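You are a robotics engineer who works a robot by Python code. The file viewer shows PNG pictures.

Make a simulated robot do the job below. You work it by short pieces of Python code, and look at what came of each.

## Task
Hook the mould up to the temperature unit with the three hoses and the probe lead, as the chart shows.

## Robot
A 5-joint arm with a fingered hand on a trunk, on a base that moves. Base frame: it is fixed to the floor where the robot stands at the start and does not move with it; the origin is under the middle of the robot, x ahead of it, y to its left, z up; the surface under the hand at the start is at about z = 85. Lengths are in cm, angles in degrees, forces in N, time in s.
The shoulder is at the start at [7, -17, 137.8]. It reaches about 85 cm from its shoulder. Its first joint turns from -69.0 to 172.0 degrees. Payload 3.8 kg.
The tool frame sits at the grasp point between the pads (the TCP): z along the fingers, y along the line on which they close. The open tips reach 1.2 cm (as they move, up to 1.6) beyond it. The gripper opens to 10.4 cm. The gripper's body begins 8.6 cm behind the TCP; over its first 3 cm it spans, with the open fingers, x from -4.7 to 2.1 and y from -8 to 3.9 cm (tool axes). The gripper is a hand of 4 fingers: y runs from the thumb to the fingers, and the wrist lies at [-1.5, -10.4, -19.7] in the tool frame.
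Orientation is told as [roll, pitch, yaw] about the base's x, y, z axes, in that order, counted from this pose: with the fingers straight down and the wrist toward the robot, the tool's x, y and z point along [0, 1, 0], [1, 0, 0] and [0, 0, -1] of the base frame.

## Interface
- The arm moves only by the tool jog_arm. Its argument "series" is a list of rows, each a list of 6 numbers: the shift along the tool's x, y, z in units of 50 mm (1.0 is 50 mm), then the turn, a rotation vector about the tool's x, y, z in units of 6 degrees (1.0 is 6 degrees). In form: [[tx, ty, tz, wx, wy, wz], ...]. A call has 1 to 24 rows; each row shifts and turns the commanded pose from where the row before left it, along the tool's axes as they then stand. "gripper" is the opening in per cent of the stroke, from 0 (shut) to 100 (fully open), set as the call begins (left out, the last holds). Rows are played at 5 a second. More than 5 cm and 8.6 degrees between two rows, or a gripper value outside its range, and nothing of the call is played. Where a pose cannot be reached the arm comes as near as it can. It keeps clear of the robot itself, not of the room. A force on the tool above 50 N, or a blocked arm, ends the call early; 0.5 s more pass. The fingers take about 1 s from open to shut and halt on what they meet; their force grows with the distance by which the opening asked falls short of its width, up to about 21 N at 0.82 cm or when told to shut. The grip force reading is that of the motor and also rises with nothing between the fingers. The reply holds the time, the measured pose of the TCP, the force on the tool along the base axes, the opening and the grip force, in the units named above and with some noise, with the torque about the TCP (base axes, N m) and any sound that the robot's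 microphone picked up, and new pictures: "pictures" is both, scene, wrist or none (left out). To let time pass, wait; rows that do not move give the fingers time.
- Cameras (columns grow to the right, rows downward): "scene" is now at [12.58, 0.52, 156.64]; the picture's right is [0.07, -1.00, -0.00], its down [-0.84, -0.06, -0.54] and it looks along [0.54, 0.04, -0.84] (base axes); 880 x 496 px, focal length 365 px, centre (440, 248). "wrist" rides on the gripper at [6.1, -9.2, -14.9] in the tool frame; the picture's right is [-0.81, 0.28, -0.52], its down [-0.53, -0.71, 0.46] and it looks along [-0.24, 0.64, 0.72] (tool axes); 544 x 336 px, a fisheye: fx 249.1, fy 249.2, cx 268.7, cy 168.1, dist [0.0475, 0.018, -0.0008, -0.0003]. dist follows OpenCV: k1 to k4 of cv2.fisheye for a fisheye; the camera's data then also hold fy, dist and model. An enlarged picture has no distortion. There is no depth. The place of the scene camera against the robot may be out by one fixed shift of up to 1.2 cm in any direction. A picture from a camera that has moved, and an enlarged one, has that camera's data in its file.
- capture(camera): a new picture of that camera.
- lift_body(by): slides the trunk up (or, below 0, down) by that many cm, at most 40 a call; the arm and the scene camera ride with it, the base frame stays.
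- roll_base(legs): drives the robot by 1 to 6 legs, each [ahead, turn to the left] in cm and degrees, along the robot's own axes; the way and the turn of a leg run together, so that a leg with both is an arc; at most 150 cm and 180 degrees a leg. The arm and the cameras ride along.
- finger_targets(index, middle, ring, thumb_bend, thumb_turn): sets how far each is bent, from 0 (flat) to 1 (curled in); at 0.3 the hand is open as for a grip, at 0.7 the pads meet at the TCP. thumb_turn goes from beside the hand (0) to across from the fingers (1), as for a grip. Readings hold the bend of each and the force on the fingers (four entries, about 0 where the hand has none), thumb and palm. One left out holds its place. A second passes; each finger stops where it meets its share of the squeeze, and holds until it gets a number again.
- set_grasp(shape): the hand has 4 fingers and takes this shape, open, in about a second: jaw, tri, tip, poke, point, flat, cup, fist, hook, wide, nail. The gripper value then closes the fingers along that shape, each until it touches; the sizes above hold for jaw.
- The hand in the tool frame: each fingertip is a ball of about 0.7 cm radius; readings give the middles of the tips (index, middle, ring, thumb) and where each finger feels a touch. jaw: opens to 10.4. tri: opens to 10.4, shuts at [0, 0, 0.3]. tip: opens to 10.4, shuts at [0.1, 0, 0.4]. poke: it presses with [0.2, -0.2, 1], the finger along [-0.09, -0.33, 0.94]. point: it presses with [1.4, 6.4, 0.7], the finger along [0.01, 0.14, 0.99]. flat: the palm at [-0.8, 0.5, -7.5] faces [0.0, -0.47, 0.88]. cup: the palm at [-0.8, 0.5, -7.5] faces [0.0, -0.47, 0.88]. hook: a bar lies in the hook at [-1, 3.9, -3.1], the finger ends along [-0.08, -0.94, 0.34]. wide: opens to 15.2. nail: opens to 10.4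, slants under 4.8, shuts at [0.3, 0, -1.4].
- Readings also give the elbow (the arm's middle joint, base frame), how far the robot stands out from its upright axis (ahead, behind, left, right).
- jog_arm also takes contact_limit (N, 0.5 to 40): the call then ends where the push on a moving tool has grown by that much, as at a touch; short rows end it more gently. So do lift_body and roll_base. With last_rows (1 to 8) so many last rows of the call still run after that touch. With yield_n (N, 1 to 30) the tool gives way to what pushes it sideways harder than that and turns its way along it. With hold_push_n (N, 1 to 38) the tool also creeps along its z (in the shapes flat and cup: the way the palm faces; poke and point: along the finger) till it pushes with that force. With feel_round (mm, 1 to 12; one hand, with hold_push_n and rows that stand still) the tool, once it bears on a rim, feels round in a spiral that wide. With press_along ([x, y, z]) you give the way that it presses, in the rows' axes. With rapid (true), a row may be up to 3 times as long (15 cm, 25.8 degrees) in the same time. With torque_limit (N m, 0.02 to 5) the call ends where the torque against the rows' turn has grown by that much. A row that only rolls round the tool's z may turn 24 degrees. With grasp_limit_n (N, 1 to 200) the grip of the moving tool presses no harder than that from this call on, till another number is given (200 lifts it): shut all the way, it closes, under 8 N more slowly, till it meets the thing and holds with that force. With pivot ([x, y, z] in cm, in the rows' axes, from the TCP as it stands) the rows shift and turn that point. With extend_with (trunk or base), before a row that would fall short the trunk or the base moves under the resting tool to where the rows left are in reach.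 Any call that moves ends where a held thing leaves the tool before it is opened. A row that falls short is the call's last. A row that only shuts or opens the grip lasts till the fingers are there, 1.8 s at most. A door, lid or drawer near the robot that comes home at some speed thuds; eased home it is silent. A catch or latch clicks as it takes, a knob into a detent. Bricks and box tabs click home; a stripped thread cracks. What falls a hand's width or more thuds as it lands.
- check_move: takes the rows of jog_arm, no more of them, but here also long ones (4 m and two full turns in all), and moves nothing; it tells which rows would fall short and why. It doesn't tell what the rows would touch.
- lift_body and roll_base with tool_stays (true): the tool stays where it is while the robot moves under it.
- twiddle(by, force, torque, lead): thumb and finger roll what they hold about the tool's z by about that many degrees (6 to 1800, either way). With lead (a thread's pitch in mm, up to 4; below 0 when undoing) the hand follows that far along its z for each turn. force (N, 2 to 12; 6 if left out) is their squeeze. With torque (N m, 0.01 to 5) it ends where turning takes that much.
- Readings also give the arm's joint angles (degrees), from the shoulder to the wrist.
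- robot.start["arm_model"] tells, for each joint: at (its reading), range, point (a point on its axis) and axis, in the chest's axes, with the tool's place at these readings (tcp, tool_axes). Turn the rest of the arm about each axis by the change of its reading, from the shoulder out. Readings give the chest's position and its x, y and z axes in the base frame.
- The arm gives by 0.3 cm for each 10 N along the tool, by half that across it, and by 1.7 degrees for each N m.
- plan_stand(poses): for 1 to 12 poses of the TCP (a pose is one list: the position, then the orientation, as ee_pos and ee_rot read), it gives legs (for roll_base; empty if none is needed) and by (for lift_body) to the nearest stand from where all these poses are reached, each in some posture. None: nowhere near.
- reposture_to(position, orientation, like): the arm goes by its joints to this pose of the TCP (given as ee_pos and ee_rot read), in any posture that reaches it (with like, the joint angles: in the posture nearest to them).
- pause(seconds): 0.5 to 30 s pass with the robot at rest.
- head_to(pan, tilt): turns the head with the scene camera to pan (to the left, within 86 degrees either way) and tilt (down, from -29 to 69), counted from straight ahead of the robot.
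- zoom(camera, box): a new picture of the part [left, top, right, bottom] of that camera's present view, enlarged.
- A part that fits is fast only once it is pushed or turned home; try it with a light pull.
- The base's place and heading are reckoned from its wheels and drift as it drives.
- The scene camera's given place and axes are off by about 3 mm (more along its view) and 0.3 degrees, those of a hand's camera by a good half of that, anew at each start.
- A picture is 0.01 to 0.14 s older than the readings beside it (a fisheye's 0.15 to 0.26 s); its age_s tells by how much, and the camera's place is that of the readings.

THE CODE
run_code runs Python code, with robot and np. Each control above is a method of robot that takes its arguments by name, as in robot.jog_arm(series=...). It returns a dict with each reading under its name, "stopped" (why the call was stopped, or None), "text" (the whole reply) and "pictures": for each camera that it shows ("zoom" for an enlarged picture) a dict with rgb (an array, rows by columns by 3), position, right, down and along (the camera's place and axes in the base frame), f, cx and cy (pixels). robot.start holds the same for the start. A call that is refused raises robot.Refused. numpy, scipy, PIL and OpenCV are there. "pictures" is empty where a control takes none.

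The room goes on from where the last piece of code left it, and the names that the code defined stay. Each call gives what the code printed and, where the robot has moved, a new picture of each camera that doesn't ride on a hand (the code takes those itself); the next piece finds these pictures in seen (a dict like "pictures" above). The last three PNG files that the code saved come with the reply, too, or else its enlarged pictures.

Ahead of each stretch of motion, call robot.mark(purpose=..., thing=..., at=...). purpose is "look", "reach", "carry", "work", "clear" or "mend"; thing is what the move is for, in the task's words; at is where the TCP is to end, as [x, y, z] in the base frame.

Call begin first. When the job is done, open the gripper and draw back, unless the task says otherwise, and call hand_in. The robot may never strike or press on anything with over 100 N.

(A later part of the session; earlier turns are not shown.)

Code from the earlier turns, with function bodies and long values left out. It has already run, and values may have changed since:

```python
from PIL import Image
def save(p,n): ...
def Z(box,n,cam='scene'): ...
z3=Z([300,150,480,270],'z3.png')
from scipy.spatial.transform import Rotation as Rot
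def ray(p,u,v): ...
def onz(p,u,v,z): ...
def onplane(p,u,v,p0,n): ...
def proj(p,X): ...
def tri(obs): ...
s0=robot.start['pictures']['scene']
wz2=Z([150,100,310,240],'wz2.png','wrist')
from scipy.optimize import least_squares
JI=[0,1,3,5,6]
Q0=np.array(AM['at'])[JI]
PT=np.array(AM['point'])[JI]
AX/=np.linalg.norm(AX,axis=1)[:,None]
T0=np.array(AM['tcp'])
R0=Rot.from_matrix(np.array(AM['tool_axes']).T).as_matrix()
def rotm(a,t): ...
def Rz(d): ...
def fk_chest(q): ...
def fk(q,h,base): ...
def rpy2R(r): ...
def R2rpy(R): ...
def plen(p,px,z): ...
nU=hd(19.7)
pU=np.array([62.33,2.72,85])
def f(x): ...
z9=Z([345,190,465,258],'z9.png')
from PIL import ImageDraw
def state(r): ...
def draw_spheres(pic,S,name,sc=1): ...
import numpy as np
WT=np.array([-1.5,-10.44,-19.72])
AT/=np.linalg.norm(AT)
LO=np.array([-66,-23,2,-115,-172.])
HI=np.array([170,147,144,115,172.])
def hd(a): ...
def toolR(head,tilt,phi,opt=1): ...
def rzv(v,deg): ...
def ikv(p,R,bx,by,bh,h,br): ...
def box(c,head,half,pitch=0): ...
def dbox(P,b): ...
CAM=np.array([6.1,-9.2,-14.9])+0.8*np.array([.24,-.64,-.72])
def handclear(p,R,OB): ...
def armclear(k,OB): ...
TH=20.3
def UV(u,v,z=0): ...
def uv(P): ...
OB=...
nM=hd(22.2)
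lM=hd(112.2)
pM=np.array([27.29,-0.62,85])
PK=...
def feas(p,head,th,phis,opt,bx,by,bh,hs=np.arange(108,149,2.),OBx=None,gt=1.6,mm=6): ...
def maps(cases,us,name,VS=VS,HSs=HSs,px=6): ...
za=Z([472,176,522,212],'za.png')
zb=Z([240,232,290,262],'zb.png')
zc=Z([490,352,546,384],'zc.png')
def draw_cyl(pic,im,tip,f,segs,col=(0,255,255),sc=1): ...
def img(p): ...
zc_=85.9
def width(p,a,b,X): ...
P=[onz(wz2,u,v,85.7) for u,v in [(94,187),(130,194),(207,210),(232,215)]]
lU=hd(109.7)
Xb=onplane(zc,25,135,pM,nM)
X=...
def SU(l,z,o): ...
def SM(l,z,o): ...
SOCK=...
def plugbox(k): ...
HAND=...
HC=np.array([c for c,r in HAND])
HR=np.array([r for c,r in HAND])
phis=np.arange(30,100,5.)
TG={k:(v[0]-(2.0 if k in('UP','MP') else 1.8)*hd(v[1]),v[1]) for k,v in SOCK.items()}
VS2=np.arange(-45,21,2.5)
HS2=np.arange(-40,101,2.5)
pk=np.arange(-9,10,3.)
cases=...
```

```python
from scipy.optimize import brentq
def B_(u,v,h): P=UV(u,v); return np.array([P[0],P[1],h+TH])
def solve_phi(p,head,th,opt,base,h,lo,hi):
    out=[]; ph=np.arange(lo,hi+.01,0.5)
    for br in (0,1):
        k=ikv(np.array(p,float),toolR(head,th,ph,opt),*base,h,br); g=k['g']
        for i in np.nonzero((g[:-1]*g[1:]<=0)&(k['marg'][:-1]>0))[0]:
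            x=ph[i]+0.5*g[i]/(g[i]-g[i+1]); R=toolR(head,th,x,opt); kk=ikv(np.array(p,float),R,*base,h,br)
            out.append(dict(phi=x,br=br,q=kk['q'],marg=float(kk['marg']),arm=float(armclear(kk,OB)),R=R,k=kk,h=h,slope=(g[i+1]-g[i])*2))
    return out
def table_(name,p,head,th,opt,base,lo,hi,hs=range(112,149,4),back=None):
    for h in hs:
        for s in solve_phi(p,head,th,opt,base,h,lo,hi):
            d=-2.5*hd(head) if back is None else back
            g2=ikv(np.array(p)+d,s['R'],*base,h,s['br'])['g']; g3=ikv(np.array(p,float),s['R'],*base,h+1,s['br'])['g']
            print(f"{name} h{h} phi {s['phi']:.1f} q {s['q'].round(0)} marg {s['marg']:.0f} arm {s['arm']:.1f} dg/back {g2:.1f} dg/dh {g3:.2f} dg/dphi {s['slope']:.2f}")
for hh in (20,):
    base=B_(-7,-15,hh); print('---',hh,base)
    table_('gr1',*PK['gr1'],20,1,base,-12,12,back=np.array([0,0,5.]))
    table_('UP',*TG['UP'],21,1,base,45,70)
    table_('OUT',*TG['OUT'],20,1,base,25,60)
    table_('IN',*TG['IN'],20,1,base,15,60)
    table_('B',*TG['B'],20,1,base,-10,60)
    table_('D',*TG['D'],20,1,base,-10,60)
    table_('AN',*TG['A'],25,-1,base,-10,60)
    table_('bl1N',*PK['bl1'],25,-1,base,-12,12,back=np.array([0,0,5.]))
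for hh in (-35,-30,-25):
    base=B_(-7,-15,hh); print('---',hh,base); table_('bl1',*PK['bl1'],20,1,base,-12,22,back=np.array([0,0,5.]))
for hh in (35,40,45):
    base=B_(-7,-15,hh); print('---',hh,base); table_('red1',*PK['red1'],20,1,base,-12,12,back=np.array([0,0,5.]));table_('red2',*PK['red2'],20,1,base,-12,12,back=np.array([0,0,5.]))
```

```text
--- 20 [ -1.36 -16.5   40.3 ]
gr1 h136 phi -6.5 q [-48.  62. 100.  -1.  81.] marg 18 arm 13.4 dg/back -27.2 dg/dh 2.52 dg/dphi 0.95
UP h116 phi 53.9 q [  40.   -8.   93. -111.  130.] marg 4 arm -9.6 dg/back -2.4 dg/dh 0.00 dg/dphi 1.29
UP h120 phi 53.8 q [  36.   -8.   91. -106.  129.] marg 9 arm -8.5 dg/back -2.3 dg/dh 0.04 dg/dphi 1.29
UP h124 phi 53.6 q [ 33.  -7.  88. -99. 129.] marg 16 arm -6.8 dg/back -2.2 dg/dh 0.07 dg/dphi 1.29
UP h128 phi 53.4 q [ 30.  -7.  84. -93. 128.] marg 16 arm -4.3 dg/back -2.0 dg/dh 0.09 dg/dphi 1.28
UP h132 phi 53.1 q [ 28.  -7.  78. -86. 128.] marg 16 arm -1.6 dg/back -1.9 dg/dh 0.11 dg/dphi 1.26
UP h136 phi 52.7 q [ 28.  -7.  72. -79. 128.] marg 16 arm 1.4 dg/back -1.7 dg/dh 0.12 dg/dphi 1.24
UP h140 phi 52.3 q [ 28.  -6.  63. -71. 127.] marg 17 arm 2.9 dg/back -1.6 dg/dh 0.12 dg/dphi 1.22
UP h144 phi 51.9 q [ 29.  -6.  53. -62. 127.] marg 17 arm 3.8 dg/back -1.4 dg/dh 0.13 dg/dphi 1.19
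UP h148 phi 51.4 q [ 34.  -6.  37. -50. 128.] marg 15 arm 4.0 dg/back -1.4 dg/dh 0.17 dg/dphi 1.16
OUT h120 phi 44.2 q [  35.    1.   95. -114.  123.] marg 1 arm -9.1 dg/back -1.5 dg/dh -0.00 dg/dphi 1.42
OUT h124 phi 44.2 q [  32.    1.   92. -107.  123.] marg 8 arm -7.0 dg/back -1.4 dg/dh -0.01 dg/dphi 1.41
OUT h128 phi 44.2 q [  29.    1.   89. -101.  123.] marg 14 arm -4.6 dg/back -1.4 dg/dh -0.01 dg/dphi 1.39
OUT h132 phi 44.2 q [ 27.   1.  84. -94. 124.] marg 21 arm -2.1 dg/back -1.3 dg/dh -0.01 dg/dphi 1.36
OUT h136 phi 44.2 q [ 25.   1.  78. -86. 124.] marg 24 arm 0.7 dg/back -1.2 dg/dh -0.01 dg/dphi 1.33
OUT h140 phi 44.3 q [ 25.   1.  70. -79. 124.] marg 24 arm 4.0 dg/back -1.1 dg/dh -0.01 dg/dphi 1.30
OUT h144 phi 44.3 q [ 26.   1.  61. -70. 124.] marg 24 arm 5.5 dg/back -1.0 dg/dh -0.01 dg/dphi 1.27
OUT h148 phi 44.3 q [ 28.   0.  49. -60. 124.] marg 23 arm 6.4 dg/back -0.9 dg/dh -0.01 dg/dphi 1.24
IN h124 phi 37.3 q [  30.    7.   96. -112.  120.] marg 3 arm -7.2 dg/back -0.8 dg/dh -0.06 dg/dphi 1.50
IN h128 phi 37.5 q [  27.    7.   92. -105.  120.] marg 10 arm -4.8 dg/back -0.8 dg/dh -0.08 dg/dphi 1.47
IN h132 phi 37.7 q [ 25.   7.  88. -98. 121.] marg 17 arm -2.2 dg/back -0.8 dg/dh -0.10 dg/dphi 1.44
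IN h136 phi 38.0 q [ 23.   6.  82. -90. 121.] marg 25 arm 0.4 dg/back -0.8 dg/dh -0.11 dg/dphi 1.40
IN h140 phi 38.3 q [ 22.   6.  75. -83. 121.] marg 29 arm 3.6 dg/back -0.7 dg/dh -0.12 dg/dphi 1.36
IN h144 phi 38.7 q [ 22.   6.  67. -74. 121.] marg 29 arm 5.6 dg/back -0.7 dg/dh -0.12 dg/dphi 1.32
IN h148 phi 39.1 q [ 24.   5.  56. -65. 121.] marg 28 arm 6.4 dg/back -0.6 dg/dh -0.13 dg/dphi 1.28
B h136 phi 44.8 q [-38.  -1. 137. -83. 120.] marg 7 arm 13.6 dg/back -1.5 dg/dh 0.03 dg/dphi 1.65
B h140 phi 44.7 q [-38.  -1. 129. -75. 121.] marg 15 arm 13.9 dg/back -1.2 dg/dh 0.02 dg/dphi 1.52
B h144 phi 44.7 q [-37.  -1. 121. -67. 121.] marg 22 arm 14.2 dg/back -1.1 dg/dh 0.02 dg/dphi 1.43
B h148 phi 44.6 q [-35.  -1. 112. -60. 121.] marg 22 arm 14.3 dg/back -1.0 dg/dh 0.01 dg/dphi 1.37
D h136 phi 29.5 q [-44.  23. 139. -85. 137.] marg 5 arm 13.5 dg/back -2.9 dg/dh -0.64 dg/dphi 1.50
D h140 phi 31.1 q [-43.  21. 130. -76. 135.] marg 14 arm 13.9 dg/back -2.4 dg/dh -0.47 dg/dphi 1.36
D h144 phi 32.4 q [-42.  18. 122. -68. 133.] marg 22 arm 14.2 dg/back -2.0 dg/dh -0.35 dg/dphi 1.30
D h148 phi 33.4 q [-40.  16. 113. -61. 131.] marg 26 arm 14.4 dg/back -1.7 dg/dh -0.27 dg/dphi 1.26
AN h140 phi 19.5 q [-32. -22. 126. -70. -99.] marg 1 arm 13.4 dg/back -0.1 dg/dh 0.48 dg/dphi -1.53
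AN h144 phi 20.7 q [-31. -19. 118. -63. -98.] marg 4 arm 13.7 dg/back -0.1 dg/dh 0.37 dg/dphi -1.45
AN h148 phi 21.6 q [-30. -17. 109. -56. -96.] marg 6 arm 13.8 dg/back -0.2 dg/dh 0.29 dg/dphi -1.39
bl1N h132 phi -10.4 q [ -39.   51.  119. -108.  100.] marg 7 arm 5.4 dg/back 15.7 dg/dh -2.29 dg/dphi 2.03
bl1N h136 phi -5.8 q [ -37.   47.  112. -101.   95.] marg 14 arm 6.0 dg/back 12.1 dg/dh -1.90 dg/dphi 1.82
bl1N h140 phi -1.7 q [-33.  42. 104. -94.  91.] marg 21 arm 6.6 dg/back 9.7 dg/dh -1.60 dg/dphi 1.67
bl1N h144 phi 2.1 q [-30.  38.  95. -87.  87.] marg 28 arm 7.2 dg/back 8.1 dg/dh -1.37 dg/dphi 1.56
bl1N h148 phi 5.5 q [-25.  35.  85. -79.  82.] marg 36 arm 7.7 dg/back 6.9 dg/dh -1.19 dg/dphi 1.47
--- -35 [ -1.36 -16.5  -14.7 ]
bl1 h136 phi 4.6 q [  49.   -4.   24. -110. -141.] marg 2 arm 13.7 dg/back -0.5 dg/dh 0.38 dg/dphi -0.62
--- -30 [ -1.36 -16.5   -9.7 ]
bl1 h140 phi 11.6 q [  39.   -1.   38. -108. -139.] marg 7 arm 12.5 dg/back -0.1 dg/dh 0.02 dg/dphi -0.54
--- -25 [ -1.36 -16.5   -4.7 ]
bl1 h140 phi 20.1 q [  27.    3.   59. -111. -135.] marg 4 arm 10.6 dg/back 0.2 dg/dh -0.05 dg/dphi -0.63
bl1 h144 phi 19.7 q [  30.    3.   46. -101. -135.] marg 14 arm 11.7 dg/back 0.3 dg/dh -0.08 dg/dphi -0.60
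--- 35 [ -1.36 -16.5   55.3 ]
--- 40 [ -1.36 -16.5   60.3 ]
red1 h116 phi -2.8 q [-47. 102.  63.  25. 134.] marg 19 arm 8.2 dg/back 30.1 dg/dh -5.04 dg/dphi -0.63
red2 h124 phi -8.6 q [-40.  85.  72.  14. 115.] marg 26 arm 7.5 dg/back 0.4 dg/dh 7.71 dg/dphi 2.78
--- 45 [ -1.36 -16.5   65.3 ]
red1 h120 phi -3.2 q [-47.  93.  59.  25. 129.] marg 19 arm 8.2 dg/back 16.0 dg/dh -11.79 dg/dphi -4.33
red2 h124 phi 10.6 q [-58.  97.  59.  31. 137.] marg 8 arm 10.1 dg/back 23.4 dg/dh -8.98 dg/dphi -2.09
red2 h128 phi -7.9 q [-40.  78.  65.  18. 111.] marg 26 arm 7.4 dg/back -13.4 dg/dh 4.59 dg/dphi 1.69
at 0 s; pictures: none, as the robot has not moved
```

```python
def sols_grid(p,head,th,opt,U,V,H,h,lo,hi,step=1.0):
    """for every stand: phi of the solution (nan if none), margin, arm clearance"""
    P=U[...,None]*hd(TH)+V[...,None]*hd(TH+90); ph=np.arange(lo,hi+.01,step); R=toolR(head,th,ph,opt)
    PH=np.full(U.shape,np.nan); MG=np.full(U.shape,-99.); AC=np.full(U.shape,-99.)
    for br in (0,1):
        k=ikv(np.array(p,float),R,P[...,0,None],P[...,1,None],H[...,None]+TH,h[...,None],br); g=k['g']
        cr=(g[...,:-1]*g[...,1:]<=0)&(k['marg'][...,:-1]>0)&(k['marg'][...,1:]>0)
        i=cr.argmax(-1); has=cr.any(-1); idx=np.nonzero(has)+(i[has],)
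        kk={n:k[n][idx] for n in ('W','El','Sh')}; mg=k['marg'][idx]; ac=armclear(kk,OB) if has.any() else mg
        new=np.full(U.shape,-99.); new[has]=mg; a2=np.full(U.shape,-99.); a2[has]=ac
        up=new>MG; PH[up]=ph[i[up]]; MG[up]=new[up]; AC[up]=a2[up]
    return PH,MG,AC
U,V,H,hh=np.meshgrid(np.arange(-13,-2,2.),np.arange(-34,-5,2.),np.arange(6,50,2.),np.arange(134,149,2.),indexing='ij')
a=sols_grid(*PK['gr1'],21,1,U,V,H,hh,-7,7); b_=sols_grid(*TG['UP'],21,1,U,V,H,hh,54,59)
ok=(a[1]>10)&(b_[1]>10)&(b_[2]>2.5)
c=sols_grid(*TG['OUT'],20,1,U,V,H,hh,28,55); d=sols_grid(*PK['bl1'],25,-1,U,V,H,hh,-12,12)
for i in zip(*np.nonzero(ok)): print(U[i],V[i],H[i],hh[i],'| gr',a[0][i],a[1][i].round(),'| UP',b_[0][i],b_[1][i].round(),b_[2][i].round(1),'| OUT',c[0][i],'| blN',d[0][i])
```

```text
| UP 54.0 20.0 3.2 | OUT 45.0 | blN 1.0
-5.0 -26.0 34.0 144.0 | gr -4.0 21.0 | UP 54.0 20.0 3.7 | OUT 45.0 | blN 3.0
-5.0 -26.0 34.0 146.0 | gr -6.0 24.0 | UP 54.0 20.0 4.1 | OUT 45.0 | blN 4.0
-5.0 -24.0 28.0 140.0 | gr -6.0 20.0 | UP 56.0 16.0 2.7 | OUT 47.0 | blN 1.0
-5.0 -24.0 30.0 140.0 | gr -3.0 18.0 | UP 55.0 18.0 2.7 | OUT 46.0 | blN 0.0
-5.0 -24.0 30.0 142.0 | gr -6.0 20.0 | UP 55.0 18.0 3.1 | OUT 46.0 | blN 2.0
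-5.0 -22.0 28.0 140.0 | gr -4.0 18.0 | UP 54.0 18.0 2.7 | OUT 46.0 | blN -1.0
-5.0 -20.0 26.0 140.0 | gr -6.0 18.0 | UP 54.0 17.0 2.6 | OUT 45.0 | blN -1.0
-3.0 -34.0 40.0 140.0 | gr 3.0 17.0 | UP 58.0 19.0 3.1 | OUT 49.0 | blN 5.0
-3.0 -34.0 40.0 142.0 | gr 1.0 19.0 | UP 58.0 19.0 3.5 | OUT 49.0 | blN 6.0
-3.0 -34.0 40.0 144.0 | gr 0.0 22.0 | UP 58.0 20.0 4.0 | OUT 49.0 | blN 8.0
-3.0 -34.0 40.0 146.0 | gr -1.0 24.0 | UP 58.0 17.0 4.4 | OUT 50.0 | blN 9.0
-3.0 -34.0 42.0 140.0 | gr 5.0 16.0 | UP 57.0 21.0 3.1 | OUT 48.0 | blN 4.0
-3.0 -34.0 42.0 142.0 | gr 4.0 18.0 | UP 57.0 21.0 3.5 | OUT 48.0 | blN 5.0
-3.0 -34.0 42.0 144.0 | gr 2.0 20.0 | UP 57.0 21.0 3.9 | OUT 48.0 | blN 6.0
-3.0 -34.0 42.0 146.0 | gr 1.0 22.0 | UP 57.0 20.0 4.4 | OUT 48.0 | blN 7.0
-3.0 -34.0 44.0 142.0 | gr 6.0 16.0 | UP 56.0 22.0 3.5 | OUT 46.0 | blN 4.0
-3.0 -34.0 44.0 144.0 | gr 4.0 19.0 | UP 56.0 22.0 3.9 | OUT 46.0 | blN 5.0
-3.0 -34.0 44.0 146.0 | gr 3.0 21.0 | UP 56.0 22.0 4.3 | OUT 47.0 | blN 6.0
-3.0 -34.0 44.0 148.0 | gr 2.0 24.0 | UP 56.0 14.0 4.9 | OUT 47.0 | blN 7.0
-3.0 -34.0 46.0 144.0 | gr 6.0 17.0 | UP 54.0 21.0 3.9 | OUT 45.0 | blN 4.0
-3.0 -34.0 46.0 146.0 | gr 5.0 20.0 | UP 54.0 21.0 4.4 | OUT 45.0 | blN 5.0
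-3.0 -34.0 46.0 148.0 | gr 4.0 22.0 | UP 54.0 16.0 4.9 | OUT 45.0 | blN 6.0
-3.0 -32.0 36.0 146.0 | gr -4.0 25.0 | UP 58.0 17.0 4.3 | OUT 50.0 | blN 9.0
-3.0 -32.0 38.0 140.0 | gr 2.0 17.0 | UP 58.0 19.0 3.0 | OUT 49.0 | blN 4.0
-3.0 -32.0 38.0 142.0 | gr 1.0 19.0 | UP 58.0 19.0 3.4 | OUT 49.0 | blN 6.0
-3.0 -32.0 38.0 144.0 | gr -1.0 21.0 | UP 58.0 19.0 3.8 | OUT 49.0 | blN 7.0
-3.0 -32.0 38.0 146.0 | gr -2.0 23.0 | UP 57.0 19.0 4.3 | OUT 49.0 | blN 8.0
-3.0 -32.0 38.0 148.0 | gr -3.0 26.0 | UP 57.0 11.0 4.9 | OUT 49.0 | blN 9.0
-3.0 -32.0 40.0 140.0 | gr 4.0 15.0 | UP 57.0 21.0 2.9 | OUT 47.0 | blN 3.0
-3.0 -32.0 40.0 142.0 | gr 3.0 17.0 | UP 57.0 21.0 3.3 | OUT 48.0 | blN 4.0
-3.0 -32.0 40.0 144.0 | gr 1.0 20.0 | UP 56.0 21.0 3.8 | OUT 48.0 | blN 6.0
-3.0 -32.0 40.0 146.0 | gr 0.0 22.0 | UP 56.0 21.0 4.2 | OUT 48.0 | blN 7.0
-3.0 -32.0 40.0 148.0 | gr -1.0 25.0 | UP 56.0 15.0 4.8 | OUT 48.0 | blN 8.0
-3.0 -32.0 42.0 142.0 | gr 5.0 16.0 | UP 55.0 22.0 3.3 | OUT 46.0 | blN 3.0
-3.0 -32.0 42.0 144.0 | gr 4.0 18.0 | UP 55.0 22.0 3.8 | OUT 46.0 | blN 4.0
-3.0 -32.0 42.0 146.0 | gr 2.0 21.0 | UP 55.0 22.0 4.2 | OUT 46.0 | blN 6.0
-3.0 -32.0 42.0 148.0 | gr 1.0 23.0 | UP 55.0 18.0 4.7 | OUT 47.0 | blN 7.0
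-3.0 -32.0 44.0 144.0 | gr 6.0 17.0 | UP 54.0 23.0 3.7 | OUT 45.0 | blN 3.0
-3.0 -32.0 44.0 146.0 | gr 4.0 19.0 | UP 54.0 23.0 4.2 | OUT 45.0 | blN 4.0
-3.0 -32.0 44.0 148.0 | gr 3.0 22.0 | UP 54.0 20.0 4.7 | OUT 45.0 | blN 6.0
-3.0 -30.0 34.0 142.0 | gr -3.0 20.0 | UP 58.0 17.0 3.3 | OUT 50.0 | blN 6.0
-3.0 -30.0 34.0 144.0 | gr -5.0 22.0 | UP 58.0 17.0 3.7 | OUT 50.0 | blN 7.0
-3.0 -30.0 34.0 146.0 | gr -6.0 25.0 | UP 58.0 17.0 4.2 | OUT 50.0 | blN 9.0
-3.0 -30.0 36.0 140.0 | gr 1.0 16.0 | UP 58.0 18.0 2.8 | OUT 49.0 | blN 3.0
-3.0 -30.0 36.0 142.0 | gr 0.0 18.0 | UP 57.0 18.0 3.2 | OUT 49.0 | blN 5.0
-3.0 -30.0 36.0 144.0 | gr -2.0 21.0 | UP 57.0 18.0 3.6 | OUT 49.0 | blN 6.0
-3.0 -30.0 36.0 146.0 | gr -4.0 23.0 | UP 57.0 19.0 4.1 | OUT 49.0 | blN 8.0
-3.0 -30.0 36.0 148.0 | gr -5.0 26.0 | UP 57.0 16.0 4.6 | OUT 49.0 | blN 9.0
-3.0 -30.0 38.0 140.0 | gr 4.0 14.0 | UP 56.0 20.0 2.8 | OUT 47.0 | blN 2.0
-3.0 -30.0 38.0 142.0 | gr 2.0 17.0 | UP 56.0 20.0 3.2 | OUT 47.0 | blN 4.0
-3.0 -30.0 38.0 144.0 | gr 0.0 19.0 | UP 56.0 20.0 3.6 | OUT 47.0 | blN 5.0
-3.0 -30.0 38.0 146.0 | gr -1.0 22.0 | UP 56.0 20.0 4.1 | OUT 47.0 | blN 6.0
-3.0 -30.0 38.0 148.0 | gr -3.0 24.0 | UP 56.0 19.0 4.6 | OUT 47.0 | blN 8.0
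-3.0 -30.0 40.0 140.0 | gr 6.0 12.0 | UP 55.0 22.0 2.8 | OUT 45.0 | blN 1.0
-3.0 -30.0 40.0 142.0 | gr 4.0 15.0 | UP 55.0 22.0 3.2 | OUT 46.0 | blN 2.0
-3.0 -30.0 40.0 144.0 | gr 3.0 18.0 | UP 55.0 22.0 3.6 | OUT 46.0 | blN 4.0
-3.0 -30.0 40.0 146.0 | gr 1.0 20.0 | UP 55.0 22.0 4.0 | OUT 46.0 | blN 5.0
-3.0 -30.0 40.0 148.0 | gr 0.0 23.0 | UP 55.0 22.0 4.5 | OUT 46.0 | blN 6.0
-3.0 -30.0 42.0 146.0 | gr 3.0 19.0 | UP 54.0 24.0 4.0 | OUT 44.0 | blN 4.0
-3.0 -30.0 42.0 148.0 | gr 2.0 22.0 | UP 54.0 24.0 4.5 | OUT 45.0 | blN 5.0
-3.0 -28.0 32.0 140.0 | gr -2.0 17.0 | UP 58.0 16.0 2.7 | OUT 50.0 | blN 4.0
-3.0 -28.0 32.0 142.0 | gr -4.0 20.0 | UP 58.0 16.0 3.1 | OUT 49.0 | blN 5.0
-3.0 -28.0 32.0 144.0 | gr -6.0 22.0 | UP 58.0 16.0 3.5 | OUT 49.0 | blN 7.0
-3.0 -28.0 34.0 140.0 | gr 1.0 16.0 | UP 57.0 18.0 2.7 | OUT 48.0 | blN 3.0
-3.0 -28.0 34.0 142.0 | gr -1.0 18.0 | UP 57.0 18.0 3.1 | OUT 48.0 | blN 4.0
-3.0 -28.0 34.0 144.0 | gr -3.0 21.0 | UP 57.0 18.0 3.5 | OUT 48.0 | blN 6.0
-3.0 -28.0 34.0 146.0 | gr -5.0 23.0 | UP 56.0 18.0 4.0 | OUT 48.0 | blN 7.0
-3.0 -28.0 34.0 148.0 | gr -7.0 26.0 | UP 56.0 18.0 4.5 | OUT 48.0 | blN 8.0
-3.0 -28.0 36.0 140.0 | gr 3.0 13.0 | UP 56.0 20.0 2.7 | OUT 47.0 | blN 1.0
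-3.0 -28.0 36.0 142.0 | gr 1.0 16.0 | UP 56.0 20.0 3.1 | OUT 47.0 | blN 3.0
-3.0 -28.0 36.0 144.0 | gr -1.0 19.0 | UP 56.0 20.0 3.5 | OUT 47.0 | blN 4.0
-3.0 -28.0 36.0 146.0 | gr -3.0 22.0 | UP 55.0 20.0 4.0 | OUT 47.0 | blN 6.0
-3.0 -28.0 36.0 148.0 | gr -4.0 24.0 | UP 55.0 20.0 4.5 | OUT 47.0 | blN 7.0
-3.0 -28.0 38.0 140.0 | gr 6.0 12.0 | UP 54.0 21.0 2.7 | OUT 45.0 | blN 0.0
-3.0 -28.0 38.0 142.0 | gr 4.0 15.0 | UP 54.0 21.0 3.1 | OUT 45.0 | blN 2.0
-3.0 -28.0 38.0 144.0 | gr 2.0 17.0 | UP 54.0 21.0 3.5 | OUT 45.0 | blN 3.0
-3.0 -28.0 38.0 146.0 | gr 0.0 20.0 | UP 54.0 21.0 4.0 | OUT 46.0 | blN 5.0
-3.0 -28.0 38.0 148.0 | gr -2.0 23.0 | UP 54.0 21.0 4.5 | OUT 46.0 | blN 6.0
-3.0 -26.0 30.0 140.0 | gr -3.0 17.0 | UP 58.0 16.0 2.6 | OUT 49.0 | blN 3.0
-3.0 -26.0 30.0 142.0 | gr -6.0 19.0 | UP 57.0 16.0 3.0 | OUT 49.0 | blN 5.0
-3.0 -26.0 32.0 140.0 | gr 0.0 15.0 | UP 57.0 17.0 2.6 | OUT 48.0 | blN 2.0
-3.0 -26.0 32.0 142.0 | gr -3.0 18.0 | UP 56.0 17.0 3.0 | OUT 48.0 | blN 3.0
-3.0 -26.0 32.0 144.0 | gr -5.0 20.0 | UP 56.0 18.0 3.4 | OUT 48.0 | blN 5.0
-3.0 -26.0 32.0 146.0 | gr -7.0 23.0 | UP 56.0 18.0 3.9 | OUT 48.0 | blN 6.0
-3.0 -26.0 34.0 140.0 | gr 3.0 13.0 | UP 55.0 19.0 2.6 | OUT 46.0 | blN 0.0
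-3.0 -26.0 34.0 142.0 | gr 0.0 16.0 | UP 55.0 19.0 3.0 | OUT 46.0 | blN 2.0
-3.0 -26.0 34.0 144.0 | gr -2.0 19.0 | UP 55.0 19.0 3.4 | OUT 46.0 | blN 4.0
-3.0 -26.0 34.0 146.0 | gr -4.0 22.0 | UP 55.0 19.0 3.8 | OUT 46.0 | blN 5.0
-3.0 -26.0 34.0 148.0 | gr -6.0 25.0 | UP 55.0 20.0 4.3 | OUT 47.0 | blN 7.0
-3.0 -26.0 36.0 140.0 | gr 6.0 11.0 | UP 54.0 21.0 2.6 | OUT 45.0 | blN -1.0
-3.0 -26.0 36.0 142.0 | gr 3.0 14.0 | UP 54.0 21.0 3.0 | OUT 45.0 | blN 1.0
-3.0 -26.0 36.0 144.0 | gr 0.0 17.0 | UP 54.0 21.0 3.4 | OUT 45.0 | blN 2.0
-3.0 -26.0 36.0 146.0 | gr -2.0 20.0 | UP 54.0 21.0 3.8 | OUT 45.0 | blN 4.0
-3.0 -26.0 36.0 148.0 | gr -4.0 23.0 | UP 54.0 21.0 4.3 | OUT 45.0 | blN 5.0
-3.0 -24.0 28.0 142.0 | gr -7.0 20.0 | UP 57.0 15.0 2.9 | OUT 48.0 | blN 4.0
-3.0 -24.0 30.0 142.0 | gr -4.0 18.0 | UP 56.0 17.0 2.9 | OUT 47.0 | blN 3.0
-3.0 -24.0 30.0 144.0 | gr -7.0 21.0 | UP 56.0 17.0 3.3 | OUT 47.0 | blN 4.0
-3.0 -24.0 32.0 142.0 | gr -1.0 16.0 | UP 55.0 19.0 2.9 | OUT 46.0 | blN 1.0
-3.0 -24.0 32.0 144.0 | gr -4.0 19.0 | UP 54.0 19.0 3.4 | OUT 46.0 | blN 3.0
-3.0 -24.0 32.0 146.0 | gr -6.0 22.0 | UP 54.0 19.0 3.8 | OUT 46.0 | blN 5.0
-3.0 -22.0 28.0 142.0 | gr -5.0 18.0 | UP 55.0 17.0 2.8 | OUT 47.0 | blN 2.0
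-3.0 -22.0 30.0 142.0 | gr -2.0 16.0 | UP 54.0 18.0 2.8 | OUT 45.0 | blN 1.0
-3.0 -22.0 30.0 144.0 | gr -5.0 19.0 | UP 54.0 19.0 3.3 | OUT 45.0 | blN 2.0
-3.0 -20.0 26.0 142.0 | gr -7.0 19.0 | UP 55.0 17.0 2.7 | OUT 46.0 | blN 1.0
at 0 s; pictures: none, as the robot has not moved
```

```python
def maps_side(cases,vs,name,US=np.arange(-20,56,2.5),HSs=np.arange(-180,61,5.),px=6):
    Ub,Hb=np.meshgrid(US,HSs); w=len(US)*px+34; hh=len(HSs)*px+30
    im=Image.new('RGB',(w*len(cases),hh*len(vs)),'white'); d=ImageDraw.Draw(im)
    for i,vb in enumerate(vs):
        P=Ub[...,None]*hd(TH)+vb*hd(TH+90)
        for j,c in enumerate(cases):
            m=feas(c[1],c[2],c[3],c[4],c[5],P[...,0],P[...,1],Hb+TH)
            col=np.zeros(m.shape+(3,),np.uint8)+225; col[m>-8.9]=(240,150,150); col[m>0]=(240,220,80); col[m>2]=(40,170,60)
            col[(np.hypot(Ub-21,vb-40)<33)&(m>0)]=(120,120,255)
            im.paste(Image.fromarray(col[::-1]).resize((len(US)*px,len(HSs)*px),0),(j*w+30,i*hh+14)); d.text((j*w+40,i*hh),f'{c[0]} v={vb}',fill='black')
            for a,v in enumerate(US):
                if v%20==0: x=j*w+30+a*px+px//2; d.line([x,i*hh+14,x,i*hh+14+len(HSs)*px],fill=(120,120,120)); d.text((x-8,i*hh+15+len(HSs)*px),str(int(v)),fill='black')
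            for a,v in enumerate(HSs[::-1]):
                if v%30==0: y=i*hh+14+a*px+px//2; d.line([j*w+30,y,j*w+30+len(US)*px,y],fill=(120,120,120)); d.text((j*w+2,y-5),str(int(v)),fill='black')
    im.save(name)
pk=np.arange(-12,16,3.)
maps_side([('bk1P',*PK['bk1'],12,pk,1),('bk2P',*PK['bk2'],12,pk,1),('bk1P0',*PK['bk1'],0,pk,1),('bk2N',*PK['bk2'],25,pk,-1)],(65,75,85),'m1.png')
o=maps([('bk1N',*PK['bk1'],28,pk,-1),('bk2N',*PK['bk2'],28,pk,-1),('bk1N0',*PK['bk1'],0,pk,-1),('bk2N0',*PK['bk2'],0,pk,-1),('bk2P',*PK['bk2'],8,pk,1)],(1,-3,-7),'m2.png',np.arange(-30,71,2.5),np.arange(0,141,5.),6)
```

```text
at 0 s; pictures: m1.png, m2.png
```

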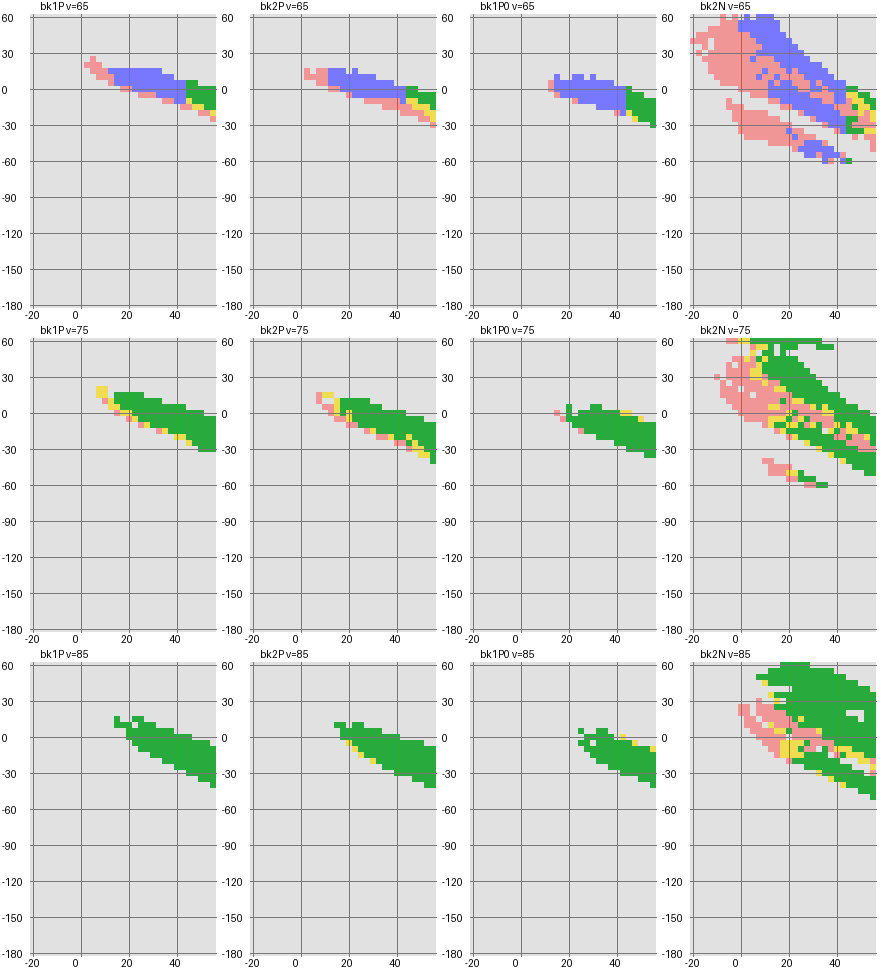

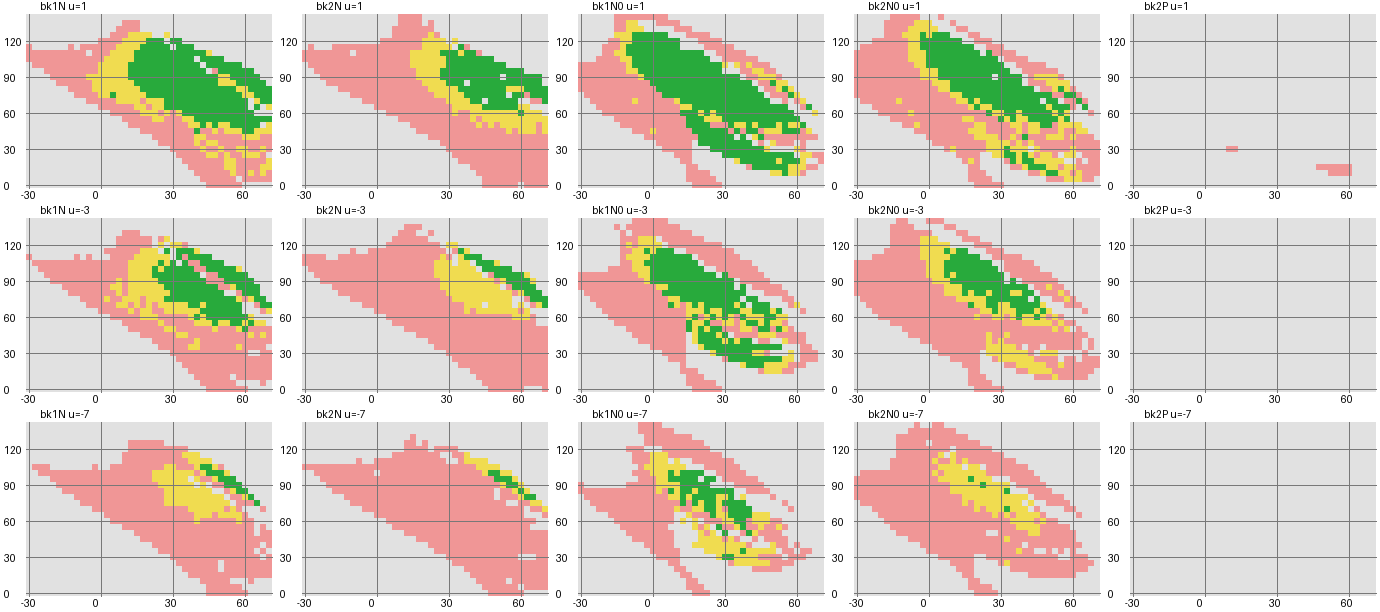

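```python
for i in range(3):
    r=robot.capture(camera='wrist'); w=r['pictures']['wrist']; print(w['position'],np.round(w['along']*1000,1))
print({k:v for k,v in r.items() if k!='pictures'})
print(robot.start['joint angles'],robot.start['ee_pos'])
U,V,H,hh=np.meshgrid(np.arange(-10,-5,1.),np.arange(-32,-19,1.),np.arange(20,46,1.),np.array([141.5]),indexing='ij')
a=sols_grid(*PK['gr1'],21,1,U,V,H,hh,-3,3); b_=sols_grid(*TG['UP'],21,1,U,V,H,hh,55,57)
ok=(a[1]>10)&(b_[1]>10)&(b_[2]>2.5)
for i in zip(*np.nonzero(ok)): print(U[i],V[i],H[i],hh[i],'| gr',a[0][i],a[1][i].round(),'| UP',b_[0][i],b_[1][i].round(),b_[2][i].round(1))
r=robot.check_move(series=[[0,0,-4,0,0,0]]); print(r['text'])
```

```text
[ 27.17 -28.08 113.14] [ 645.7 -242.4 -724.1]
[ 27.17 -28.08 113.14] [ 645.7 -242.4 -724.1]
[ 27.17 -28.08 113.14] [ 645.7 -242.4 -724.1]
{'stopped': None, 'text': 'taken', 'taken': ''}
[-53.0, 99.0, 0.0, 127.5, 0.0, -37.5, 99.0] [36.1, -34.13, 98.05]
-7.0 -32.0 37.0 141.5 | gr -3.0 23.0 | UP 55.0 20.0 3.9
-7.0 -32.0 38.0 141.5 | gr -2.0 22.0 | UP 55.0 21.0 3.8
-7.0 -31.0 37.0 141.5 | gr -3.0 22.0 | UP 55.0 21.0 3.8
-6.0 -32.0 37.0 141.5 | gr -3.0 22.0 | UP 56.0 20.0 3.7
-6.0 -32.0 38.0 141.5 | gr -1.0 21.0 | UP 56.0 21.0 3.6
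-6.0 -32.0 39.0 141.5 | gr 0.0 21.0 | UP 55.0 21.0 3.6
-6.0 -31.0 36.0 141.5 | gr -3.0 22.0 | UP 56.0 19.0 3.6
-6.0 -31.0 37.0 141.5 | gr -2.0 21.0 | UP 55.0 20.0 3.6
-6.0 -31.0 38.0 141.5 | gr -1.0 20.0 | UP 55.0 21.0 3.6
-6.0 -30.0 36.0 141.5 | gr -2.0 21.0 | UP 55.0 20.0 3.5
-6.0 -30.0 37.0 141.5 | gr -1.0 20.0 | UP 55.0 21.0 3.5
-6.0 -29.0 35.0 141.5 | gr -3.0 21.0 | UP 55.0 20.0 3.4
would fall short: row 1 (row 1: the arm can't take that pose from this posture; short by 20.0 cm and 0.0 degrees; no clear posture reaches the last pose from here; with extend_with the robot looks for a place from which the rows are in reach)
fingertips at the last pose, as now bent (base frame): [[42.0, -33.6, 117.8], [42.1, -35.3, 117.7], [42.1, -37.0, 118.1], [30.3, -34.3, 117.9]]
at 0 s; pictures: scene
```

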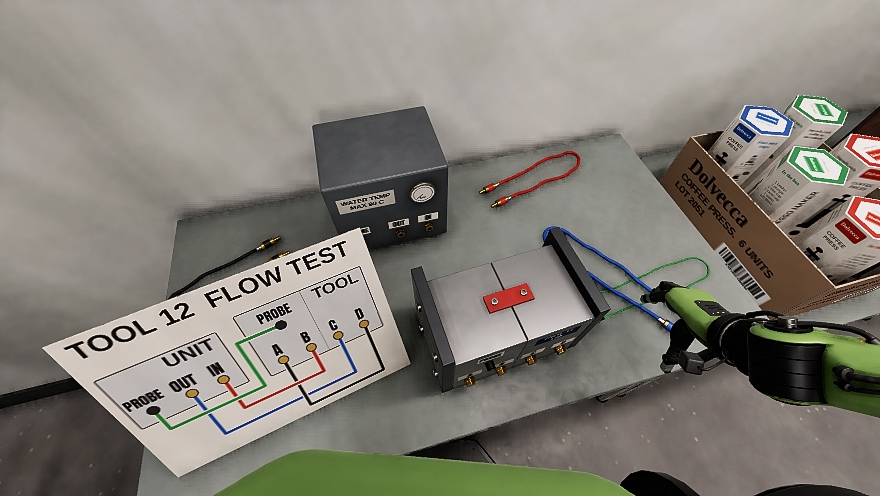

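```python
from scipy.interpolate import CubicSpline
def rotv(a,t):
    K=np.array([[0,-a[2],a[1]],[a[2],0,-a[0]],[-a[1],a[0],0]]); t=t[...,None,None]
    return np.eye(3)+np.sin(t)*K+(1-np.cos(t))*(K@K)
def fkv(Q,h,base):
    Q=np.asarray(Q,float); sh=Q.shape[:-1]
    R=np.broadcast_to(Rz(base[2]),sh+(3,3)); t=np.zeros(sh+(3,))+np.array([base[0],base[1],h]); pts=[]
    for i in range(5):
        pts.append(R@PT[i]+t); Ri=rotv(AX[i],np.radians(Q[...,i]-Q0[i]))
        t=np.einsum('...ij,...j->...i',R,PT[i]-Ri@PT[i])+t; R=R@Ri
    return R@T0+t,R@R0,dict(Sh=pts[1],El=pts[2],W=pts[3])
def rvec(R): return Rot.from_matrix(R).as_rotvec()
def ikn(p,R,h,base,q0,wr=(1,1,1),axes=None,wp=3.,off=np.zeros(3)):
    """nearest reachable pose; wr weights (per degree) about the columns of axes"""
    A=np.eye(3) if axes is None else axes
    def f(q):
        pp,RR,_=fkv(q,h,base); return np.r_[wp*(pp+RR@off-p),np.array(wr)*np.degrees(A.T@rvec(RR@R.T)),1e-3*(q-q0)]
    r=least_squares(f,np.clip(q0,LO+2.1,HI-2.1),bounds=(LO+2,HI-2)); return r.x
def ik_plug(p,f,ft,h,base,q0,off=np.zeros(3),wp=3.,wa=1.):
    """put tool point off at p with tool direction ft along f; the roll about it is free"""
    def g(q):
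        pp,RR,_=fkv(q,h,base); return np.r_[wp*(pp+RR@off-p),wa*57.3*(RR@ft-f),1e-3*(q-q0)]
    r=least_squares(g,np.clip(q0,LO+2.1,HI-2.1),bounds=(LO+2,HI-2)); return r.x
def FT(th,opt=1): return np.array([opt*np.cos(np.radians(th)),0,np.sin(np.radians(th))])
def att(R,ft):
    f=R@ft; head=np.degrees(np.arctan2(f[1],f[0])); pitch=np.degrees(np.arcsin(f[2])); y=R[:,1]
    return np.array([head,pitch,np.degrees(np.arcsin(-y[2]/np.hypot(f[0],f[1])))]).round(1)
def body_pts(Q,h,base,extra=None):
    p,R,k=fkv(Q,h,base); C=HC if extra is None else np.vstack([HC,extra[0]]); r=HR if extra is None else np.r_[HR,extra[1]]
    P=p[...,None,:]+np.einsum('...ij,kj->...ki',R,C)
    A=np.stack([k['W']+(k['El']-k['W'])*t for t in (.2,.4,.6,.8,1)]+[k['El']+(k['Sh']-k['El'])*t for t in (.25,.5,.75)],-2)
    return np.concatenate([P,A],-2),np.r_[r,[4.6,4.6,4.8,5,6,5.5,5.5,5.5]],p,R
def clear(Q,h,base,extra=None,O=None,who=False):
    O=O or OB; P,r,_,_=body_pts(Q,h,base,extra); D=np.stack([dbox(P,b)-r for b in O.values()],-1)
    if who:
        out={}
        for j,n in enumerate(O):
            d=D[...,j]; i=np.unravel_index(d.argmin(),d.shape)
            if d[i]<6: out[n]=(round(float(d[i]),1),tuple(int(x) for x in i))
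        return out
    return D.min((-1,-2))
def optimize(Qi,h,base,extra=None,marg=3.,task=None,O=None,wc=3.):
    """smooth a joint path with fixed ends; margin fades to what the ends allow"""
    O=O or OB; N=len(Qi); Wq=np.array([1,1,.8,.5,.35]); t=np.linspace(0,1,N)
    def dist(Q):
        P,r,p,R=body_pts(Q,h,base,extra); return np.stack([dbox(P,b)-r for b in O.values()],-1),p,R
    De,_,_=dist(Qi[[0,-1]]); k=np.arange(N)[:,None,None]
    M=np.minimum(marg,np.minimum(De[0]+0.5*k-.05,De[1]+0.5*(N-1-k)-.05))
    def f(x):
        Q=np.vstack([Qi[:1],x.reshape(-1,5),Qi[-1:]]); D,p,R=dist(Q)
        c=np.sqrt((np.maximum(M-D,0)**2).sum(-1)+1e-12)
        r=[0.5*(np.diff(Q,2,axis=0)*Wq).ravel(),0.08*(np.diff(Q,axis=0)*Wq).ravel(),1.0*np.diff(p,2,axis=0).ravel(),0.15*np.diff(p,axis=0).ravel(),wc*c.ravel()]
        if task: r.append(np.ravel(task(t,p,R,Q)))
        return np.concatenate(r)
    lo=np.tile(LO+4,N-2); hi=np.tile(HI-4,N-2); lo[2::5]=18
    r=least_squares(f,np.clip(Qi[1:-1].ravel(),lo+.1,hi-.1),bounds=(lo,hi),max_nfev=40)
    return np.vstack([Qi[:1],r.x.reshape(-1,5),Qi[-1:]])
def spline(W,N,s=None):
    W=np.array(W,float)
    if s is None: s=np.r_[0,np.cumsum(np.linalg.norm(np.diff(W,axis=0),axis=1))]
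    s=np.array(s)/s[-1]; return CubicSpline(s,W,bc_type='natural')(np.linspace(0,1,N))
def timed(Q,h,base,vl=3.2,va=7.5,vq=9.,e0=.35,e1=.25):
    """resample a joint path into rows: cm, degrees and joint degrees per row, eased at both ends"""
    D=CubicSpline(np.linspace(0,1,len(Q)),Q,bc_type='natural')(np.linspace(0,1,400)); p,R,_=fkv(D,h,base)
    dl=np.linalg.norm(np.diff(p,axis=0),axis=1)/vl; da=np.degrees(np.linalg.norm(rvec(np.swapaxes(R[:-1],1,2)@R[1:]),axis=1))/va
    ds=np.maximum(np.maximum(dl,da),np.abs(np.diff(D,axis=0)).max(1)/vq)+1e-9; s=np.r_[0,np.cumsum(ds)]; sm=(s[1:]+s[:-1])/2
    v=np.minimum(1,np.minimum(np.sqrt(e0**2+2*.3*sm),np.sqrt(e1**2+2*.2*(s[-1]-sm)))); T=np.r_[0,np.cumsum(ds/v)]; n=int(np.ceil(T[-1]))
    return np.stack([np.interp(np.linspace(0,T[-1],n+1),T,D[:,j]) for j in range(5)],1)
def to_rows(p,R):
    return [list(np.r_[R[i].T@(p[i+1]-p[i])/5,np.degrees(rvec(R[i].T@R[i+1]))/6].round(5)) for i in range(len(p)-1)]
ST=dict(r=robot.start)
def upd(r,show=True):
    if 'joint angles' in r: ST['r']=r
    if show:
        print('t',r.get('time_s'),'stop',r.get('stopped'),'pos',r.get('ee_pos'),'rot',r.get('ee_rot'),'F',r.get('force'),'gap',r.get('finger_gap'),'gf',r.get('gripper_force'),'q',np.array(r['joint angles'])[JI],'base',state(r)[2],'h',state(r)[1])
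        ex=[l for l in r['text'].split('\n') if l.split(':')[0] not in robot.start and not l.startswith('at ')]
        if ex: print('   ',ex)
    return r
def now(): return state(ST['r'])
def rows_of(Q,h,base):
    p,R,_=fkv(Q,h,base); return to_rows(p,R)
def run(rows,**kw):
    n=len(rows); k=int(np.ceil(n/24)); r=None
    for c in np.array_split(np.arange(n),k):
        r=upd(robot.jog_arm(series=[[float(x) for x in rows[i]] for i in c],**kw))
        if r['stopped']: break
    return r
def chk(rows):
    r=robot.check_move(series=[[float(x) for x in w] for w in rows[:24]]); print(r['text'][:600])
M1=B_(-6,-31,37); H1=141.5; print(M1)
pg=np.array([47.3,-26.7,86.2])
qg=ik_plug(pg,hd(120.),FT(21),H1,M1,np.array([-45,50,100,0,80.])); p,R,_=fkv(qg,H1,M1); print(qg,p,att(R,FT(21)),clear(qg,H1,M1,who=True))
Rg=R
for dz in (5,10,20,33):
    qq=ikn(pg+[0,0,dz],Rg,H1,M1,qg,wr=(.2,.2,.2),wp=1); p,R,_=fkv(qq,H1,M1); print(dz,qq,p,att(R,FT(21)))
```

```text
[  5.13 -31.16  57.3 ]
[-45.34  40.22 105.97 -18.46  73.79] [ 47.3 -26.7  86.2] [120.    0.   -1.1] {'table': (1.4, (13,)), 'plateR': (3.6, (11,))}
5 [-51.01  53.42 116.44 -26.4   86.89] [ 47.36 -26.44  91.  ] [121.2  -0.7   2.8]
10 [-55.13  68.3  128.04 -41.77 101.36] [ 47.26 -25.81  95.6 ] [119.6  -5.9   6.3]
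20 [-56.3   86.88 142.   -65.16 119.58] [ 48.1  -23.95 102.39] [113.9 -13.3   2.6]
33 [-47.59  94.78  86.04  70.59 132.84] [ 51.01 -23.09 114.43] [158.4  50.   15.3]
at 0 s; pictures: none, as the robot has not moved
```

```python
def drive(b,legs,n=12):
    out=[np.array(b,float)]
    for s,t in legs:
        b0=out[-1].copy()
        for k in np.linspace(0,1,n+1)[1:]:
            a=np.radians(t*k); c=s*k*(np.sinc(a/2/np.pi)); d=np.radians(b0[2])+a/2
            out.append(np.array([b0[0]+c*np.cos(d),b0[1]+c*np.sin(d),b0[2]+t*k]))
    return np.array(out)
q,h,b=now()
r=least_squares(lambda x: drive(b,[[-4,x[0]],[x[1],0],[0,x[2]]])[-1]-M1,[100,-30,-40]); legs=[[-4,r.x[0]],[r.x[1],0],[0,r.x[2]]]; print(legs)
Bs=drive(b,legs)
def sweep(q,h,Bs,extra=None): return np.array([clear(q,h,bb,extra) for bb in Bs])
TIPS=(np.array([[0.6,5.9,0.3],[-1.1,5.9,.4],[-2.8,6,0],[0,-6,.2],[-1,6,-3.5],[0,-6,-4]]),np.array([.9,.9,.9,1,2.4,1.4]))
print(sweep(q,H1,Bs,TIPS).round(0))
def f(x):
    return np.r_[0.05*(x-q),0.05*(x-qg),3*np.maximum(4.5-sweep(x,H1,Bs,TIPS),0),0.3*np.maximum(x[2]-125,0),0.3*np.maximum(-55-x[0],0)]
best=None
for x0 in ([-30,90,110,-20,99],[-10,60,100,-20,90],[-40,100,100,20,99],[0,40,100,-40,80]):
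    r=least_squares(f,np.array(x0,float),bounds=(LO+5,HI-5)); p,R,_=fkv(r.x,H1,M1); print(r.cost,r.x,p,att(R,FT(21)),sweep(r.x,H1,Bs,TIPS).min())
    if best is None or r.cost<best.cost: best=r
```

```text
[[-4, np.float64(104.32899390866514)], [np.float64(-29.359111669746287), 0], [0, np.float64(-47.02899390866514)]]
[ 8.  4. -2. -1. -1. -1.  1.  0. -3. -3. -3. -2. -3. -2. -2. -2. -1. -1. -1. -1. -0.  1.  1.  2.  2. -0. -1. -1. -1. -1. -1. -1. -1. -1. -1. -0.  2.]
6.134552204632914 [-17.73  84.18 119.5  -27.5   87.29] [ 65.35  -5.73 120.57] [135.9 -13.5 -36.5] 4.477492374437976
6.134552204513621 [-17.73  84.18 119.5  -27.5   87.29] [ 65.35  -5.73 120.57] [135.9 -13.5 -36.5] 4.477490574922815
5.976279094296359 [-18.2   77.94 125.34 -22.5   89.8 ] [ 57.81  -3.73 120.23] [143.6  -1.9 -35.9] 4.483456280397644
5.976279094315537 [-18.2   77.94 125.34 -22.5   89.8 ] [ 57.81  -3.73 120.23] [143.6  -1.9 -35.9] 4.483457004903897
at 0 s; pictures: none, as the robot has not moved
```

```python
qt=np.array([-20,80,124,-22,90.]); print(sweep(qt,H1,Bs,TIPS).min())
qt=np.array([-18,79,124,-22,90.]); print(sweep(qt,H1,Bs,TIPS).min())
Q=timed(spline([q,qt],8),H1,b); print(len(Q),clear(Q,H1,b,TIPS,who=True)); chk(rows_of(Q,h,b))
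robot.mark(purpose='reach',thing='probe lead',at=[47.3,-26.7,86.2])
upd(robot.lift_body(by=H1-h))
r=upd(robot.set_grasp(shape='tri')); print(r['fingertips'],r['bend'])
q,h,b=now()
Q=timed(spline([q,qt],8),h,b)
r=run(rows_of(Q,h,b),gripper=45); print(r['fingertips'],r['bend'],r['stands out'])
print('want',fkv(qt,h,b)[0],R2rpy(fkv(qt,h,b)[1]))
```

```text
3.153081843270792
4.255775723063234
11 {}
every row is in reach
fingertips at the last pose, as now bent (base frame): [[56.8, -30.0, 120.0], [57.2, -31.6, 119.5], [57.2, -33.4, 119.4], [47.4, -30.3, 113.0]]
t 1.1 stop None pos [36.26, -34.33, 101.85] rot [0.1, 0.0, -0.1] F [0.3, -0.5, 0.2] gap 10.36 gf 0.0 q [-53.   98.9 127.5 -37.4  98.9] base [ 0.01 -0.03  0.  ] h 141.55
t 2.0 stop None pos [36.25, -34.29, 101.9] rot [0.0, 0.0, -0.1] F [-0.2, 1.2, 0.3] gap 10.2 gf 0.0 q [-53.   99.  127.5 -37.5  99. ] base [-0.02  0.02  0.  ] h 141.55
[[0.97, 5.8, 0.33], [-0.91, 5.89, 0.4], [-2.48, -0.7, -5.08], [0.0, -5.83, 0.18]] [0.31, 0.3, 0.92, 0.3, 0.97]
t 4.5 stop None pos [51.96, -30.5, 120.52] rot [17.3, -36.0, -2.1] F [-0.7, -0.4, -0.1] gap 4.65 gf 0.0 q [-17.9  78.9 124.2 -22.3  89.9] base [ 0.03 -0.05  0.  ] h 141.59
    ["joints allow a turn about the tool's z of: [0.0, 0.0]"]
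[[0.84, 3.03, 0.41], [-0.85, 3.1, 0.39], [-2.47, -0.64, -5.49], [0.05, -3.08, 0.32]] [0.52, 0.52, 0.95, 0.52, 1.0] [56.5, 27.2, 30.9, 57.6]
want [ 52.01 -30.48 120.38] [ 17.34 -35.9   -2.08]
at 5 s; pictures: scene
```

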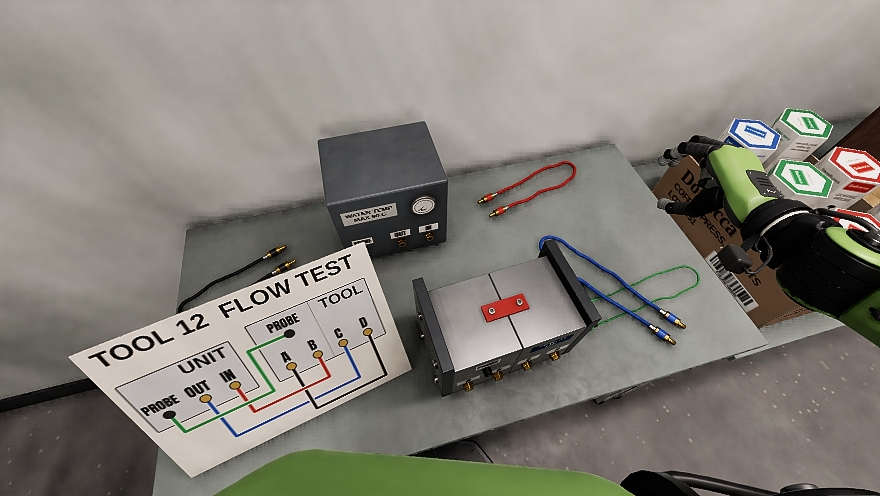

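```python
s1=seen['scene']; r=ST['r']; q,h,b=now(); p,R,_=fkv(q,h,b)
zh1=Z([640,120,786,290],'zh.png')
S=[(p+R@c,r_) for c,r_ in HAND]+[(p+R@np.array(t),0.7) for t in r['fingertips']]
draw_spheres(zh1,S,'zh.png',2)
zbl=Z([610,285,720,355],'zbl.png')
zu1=Z([340,200,450,262],'zu1.png')
zm1=robot.zoom(camera='scene',box=[450,335,580,408])['pictures']['zoom']
w1=robot.capture(camera='wrist')['pictures']['wrist']
print(R.T@(w1['position']-p), R.T@w1['along'],R.T@w1['right'])
```

```text
[  6.09  -8.98 -14.98] [-0.24  0.64  0.72] [-0.81  0.27 -0.52]
at 5 s; pictures: zh.png, zbl.png, zu1.png
```

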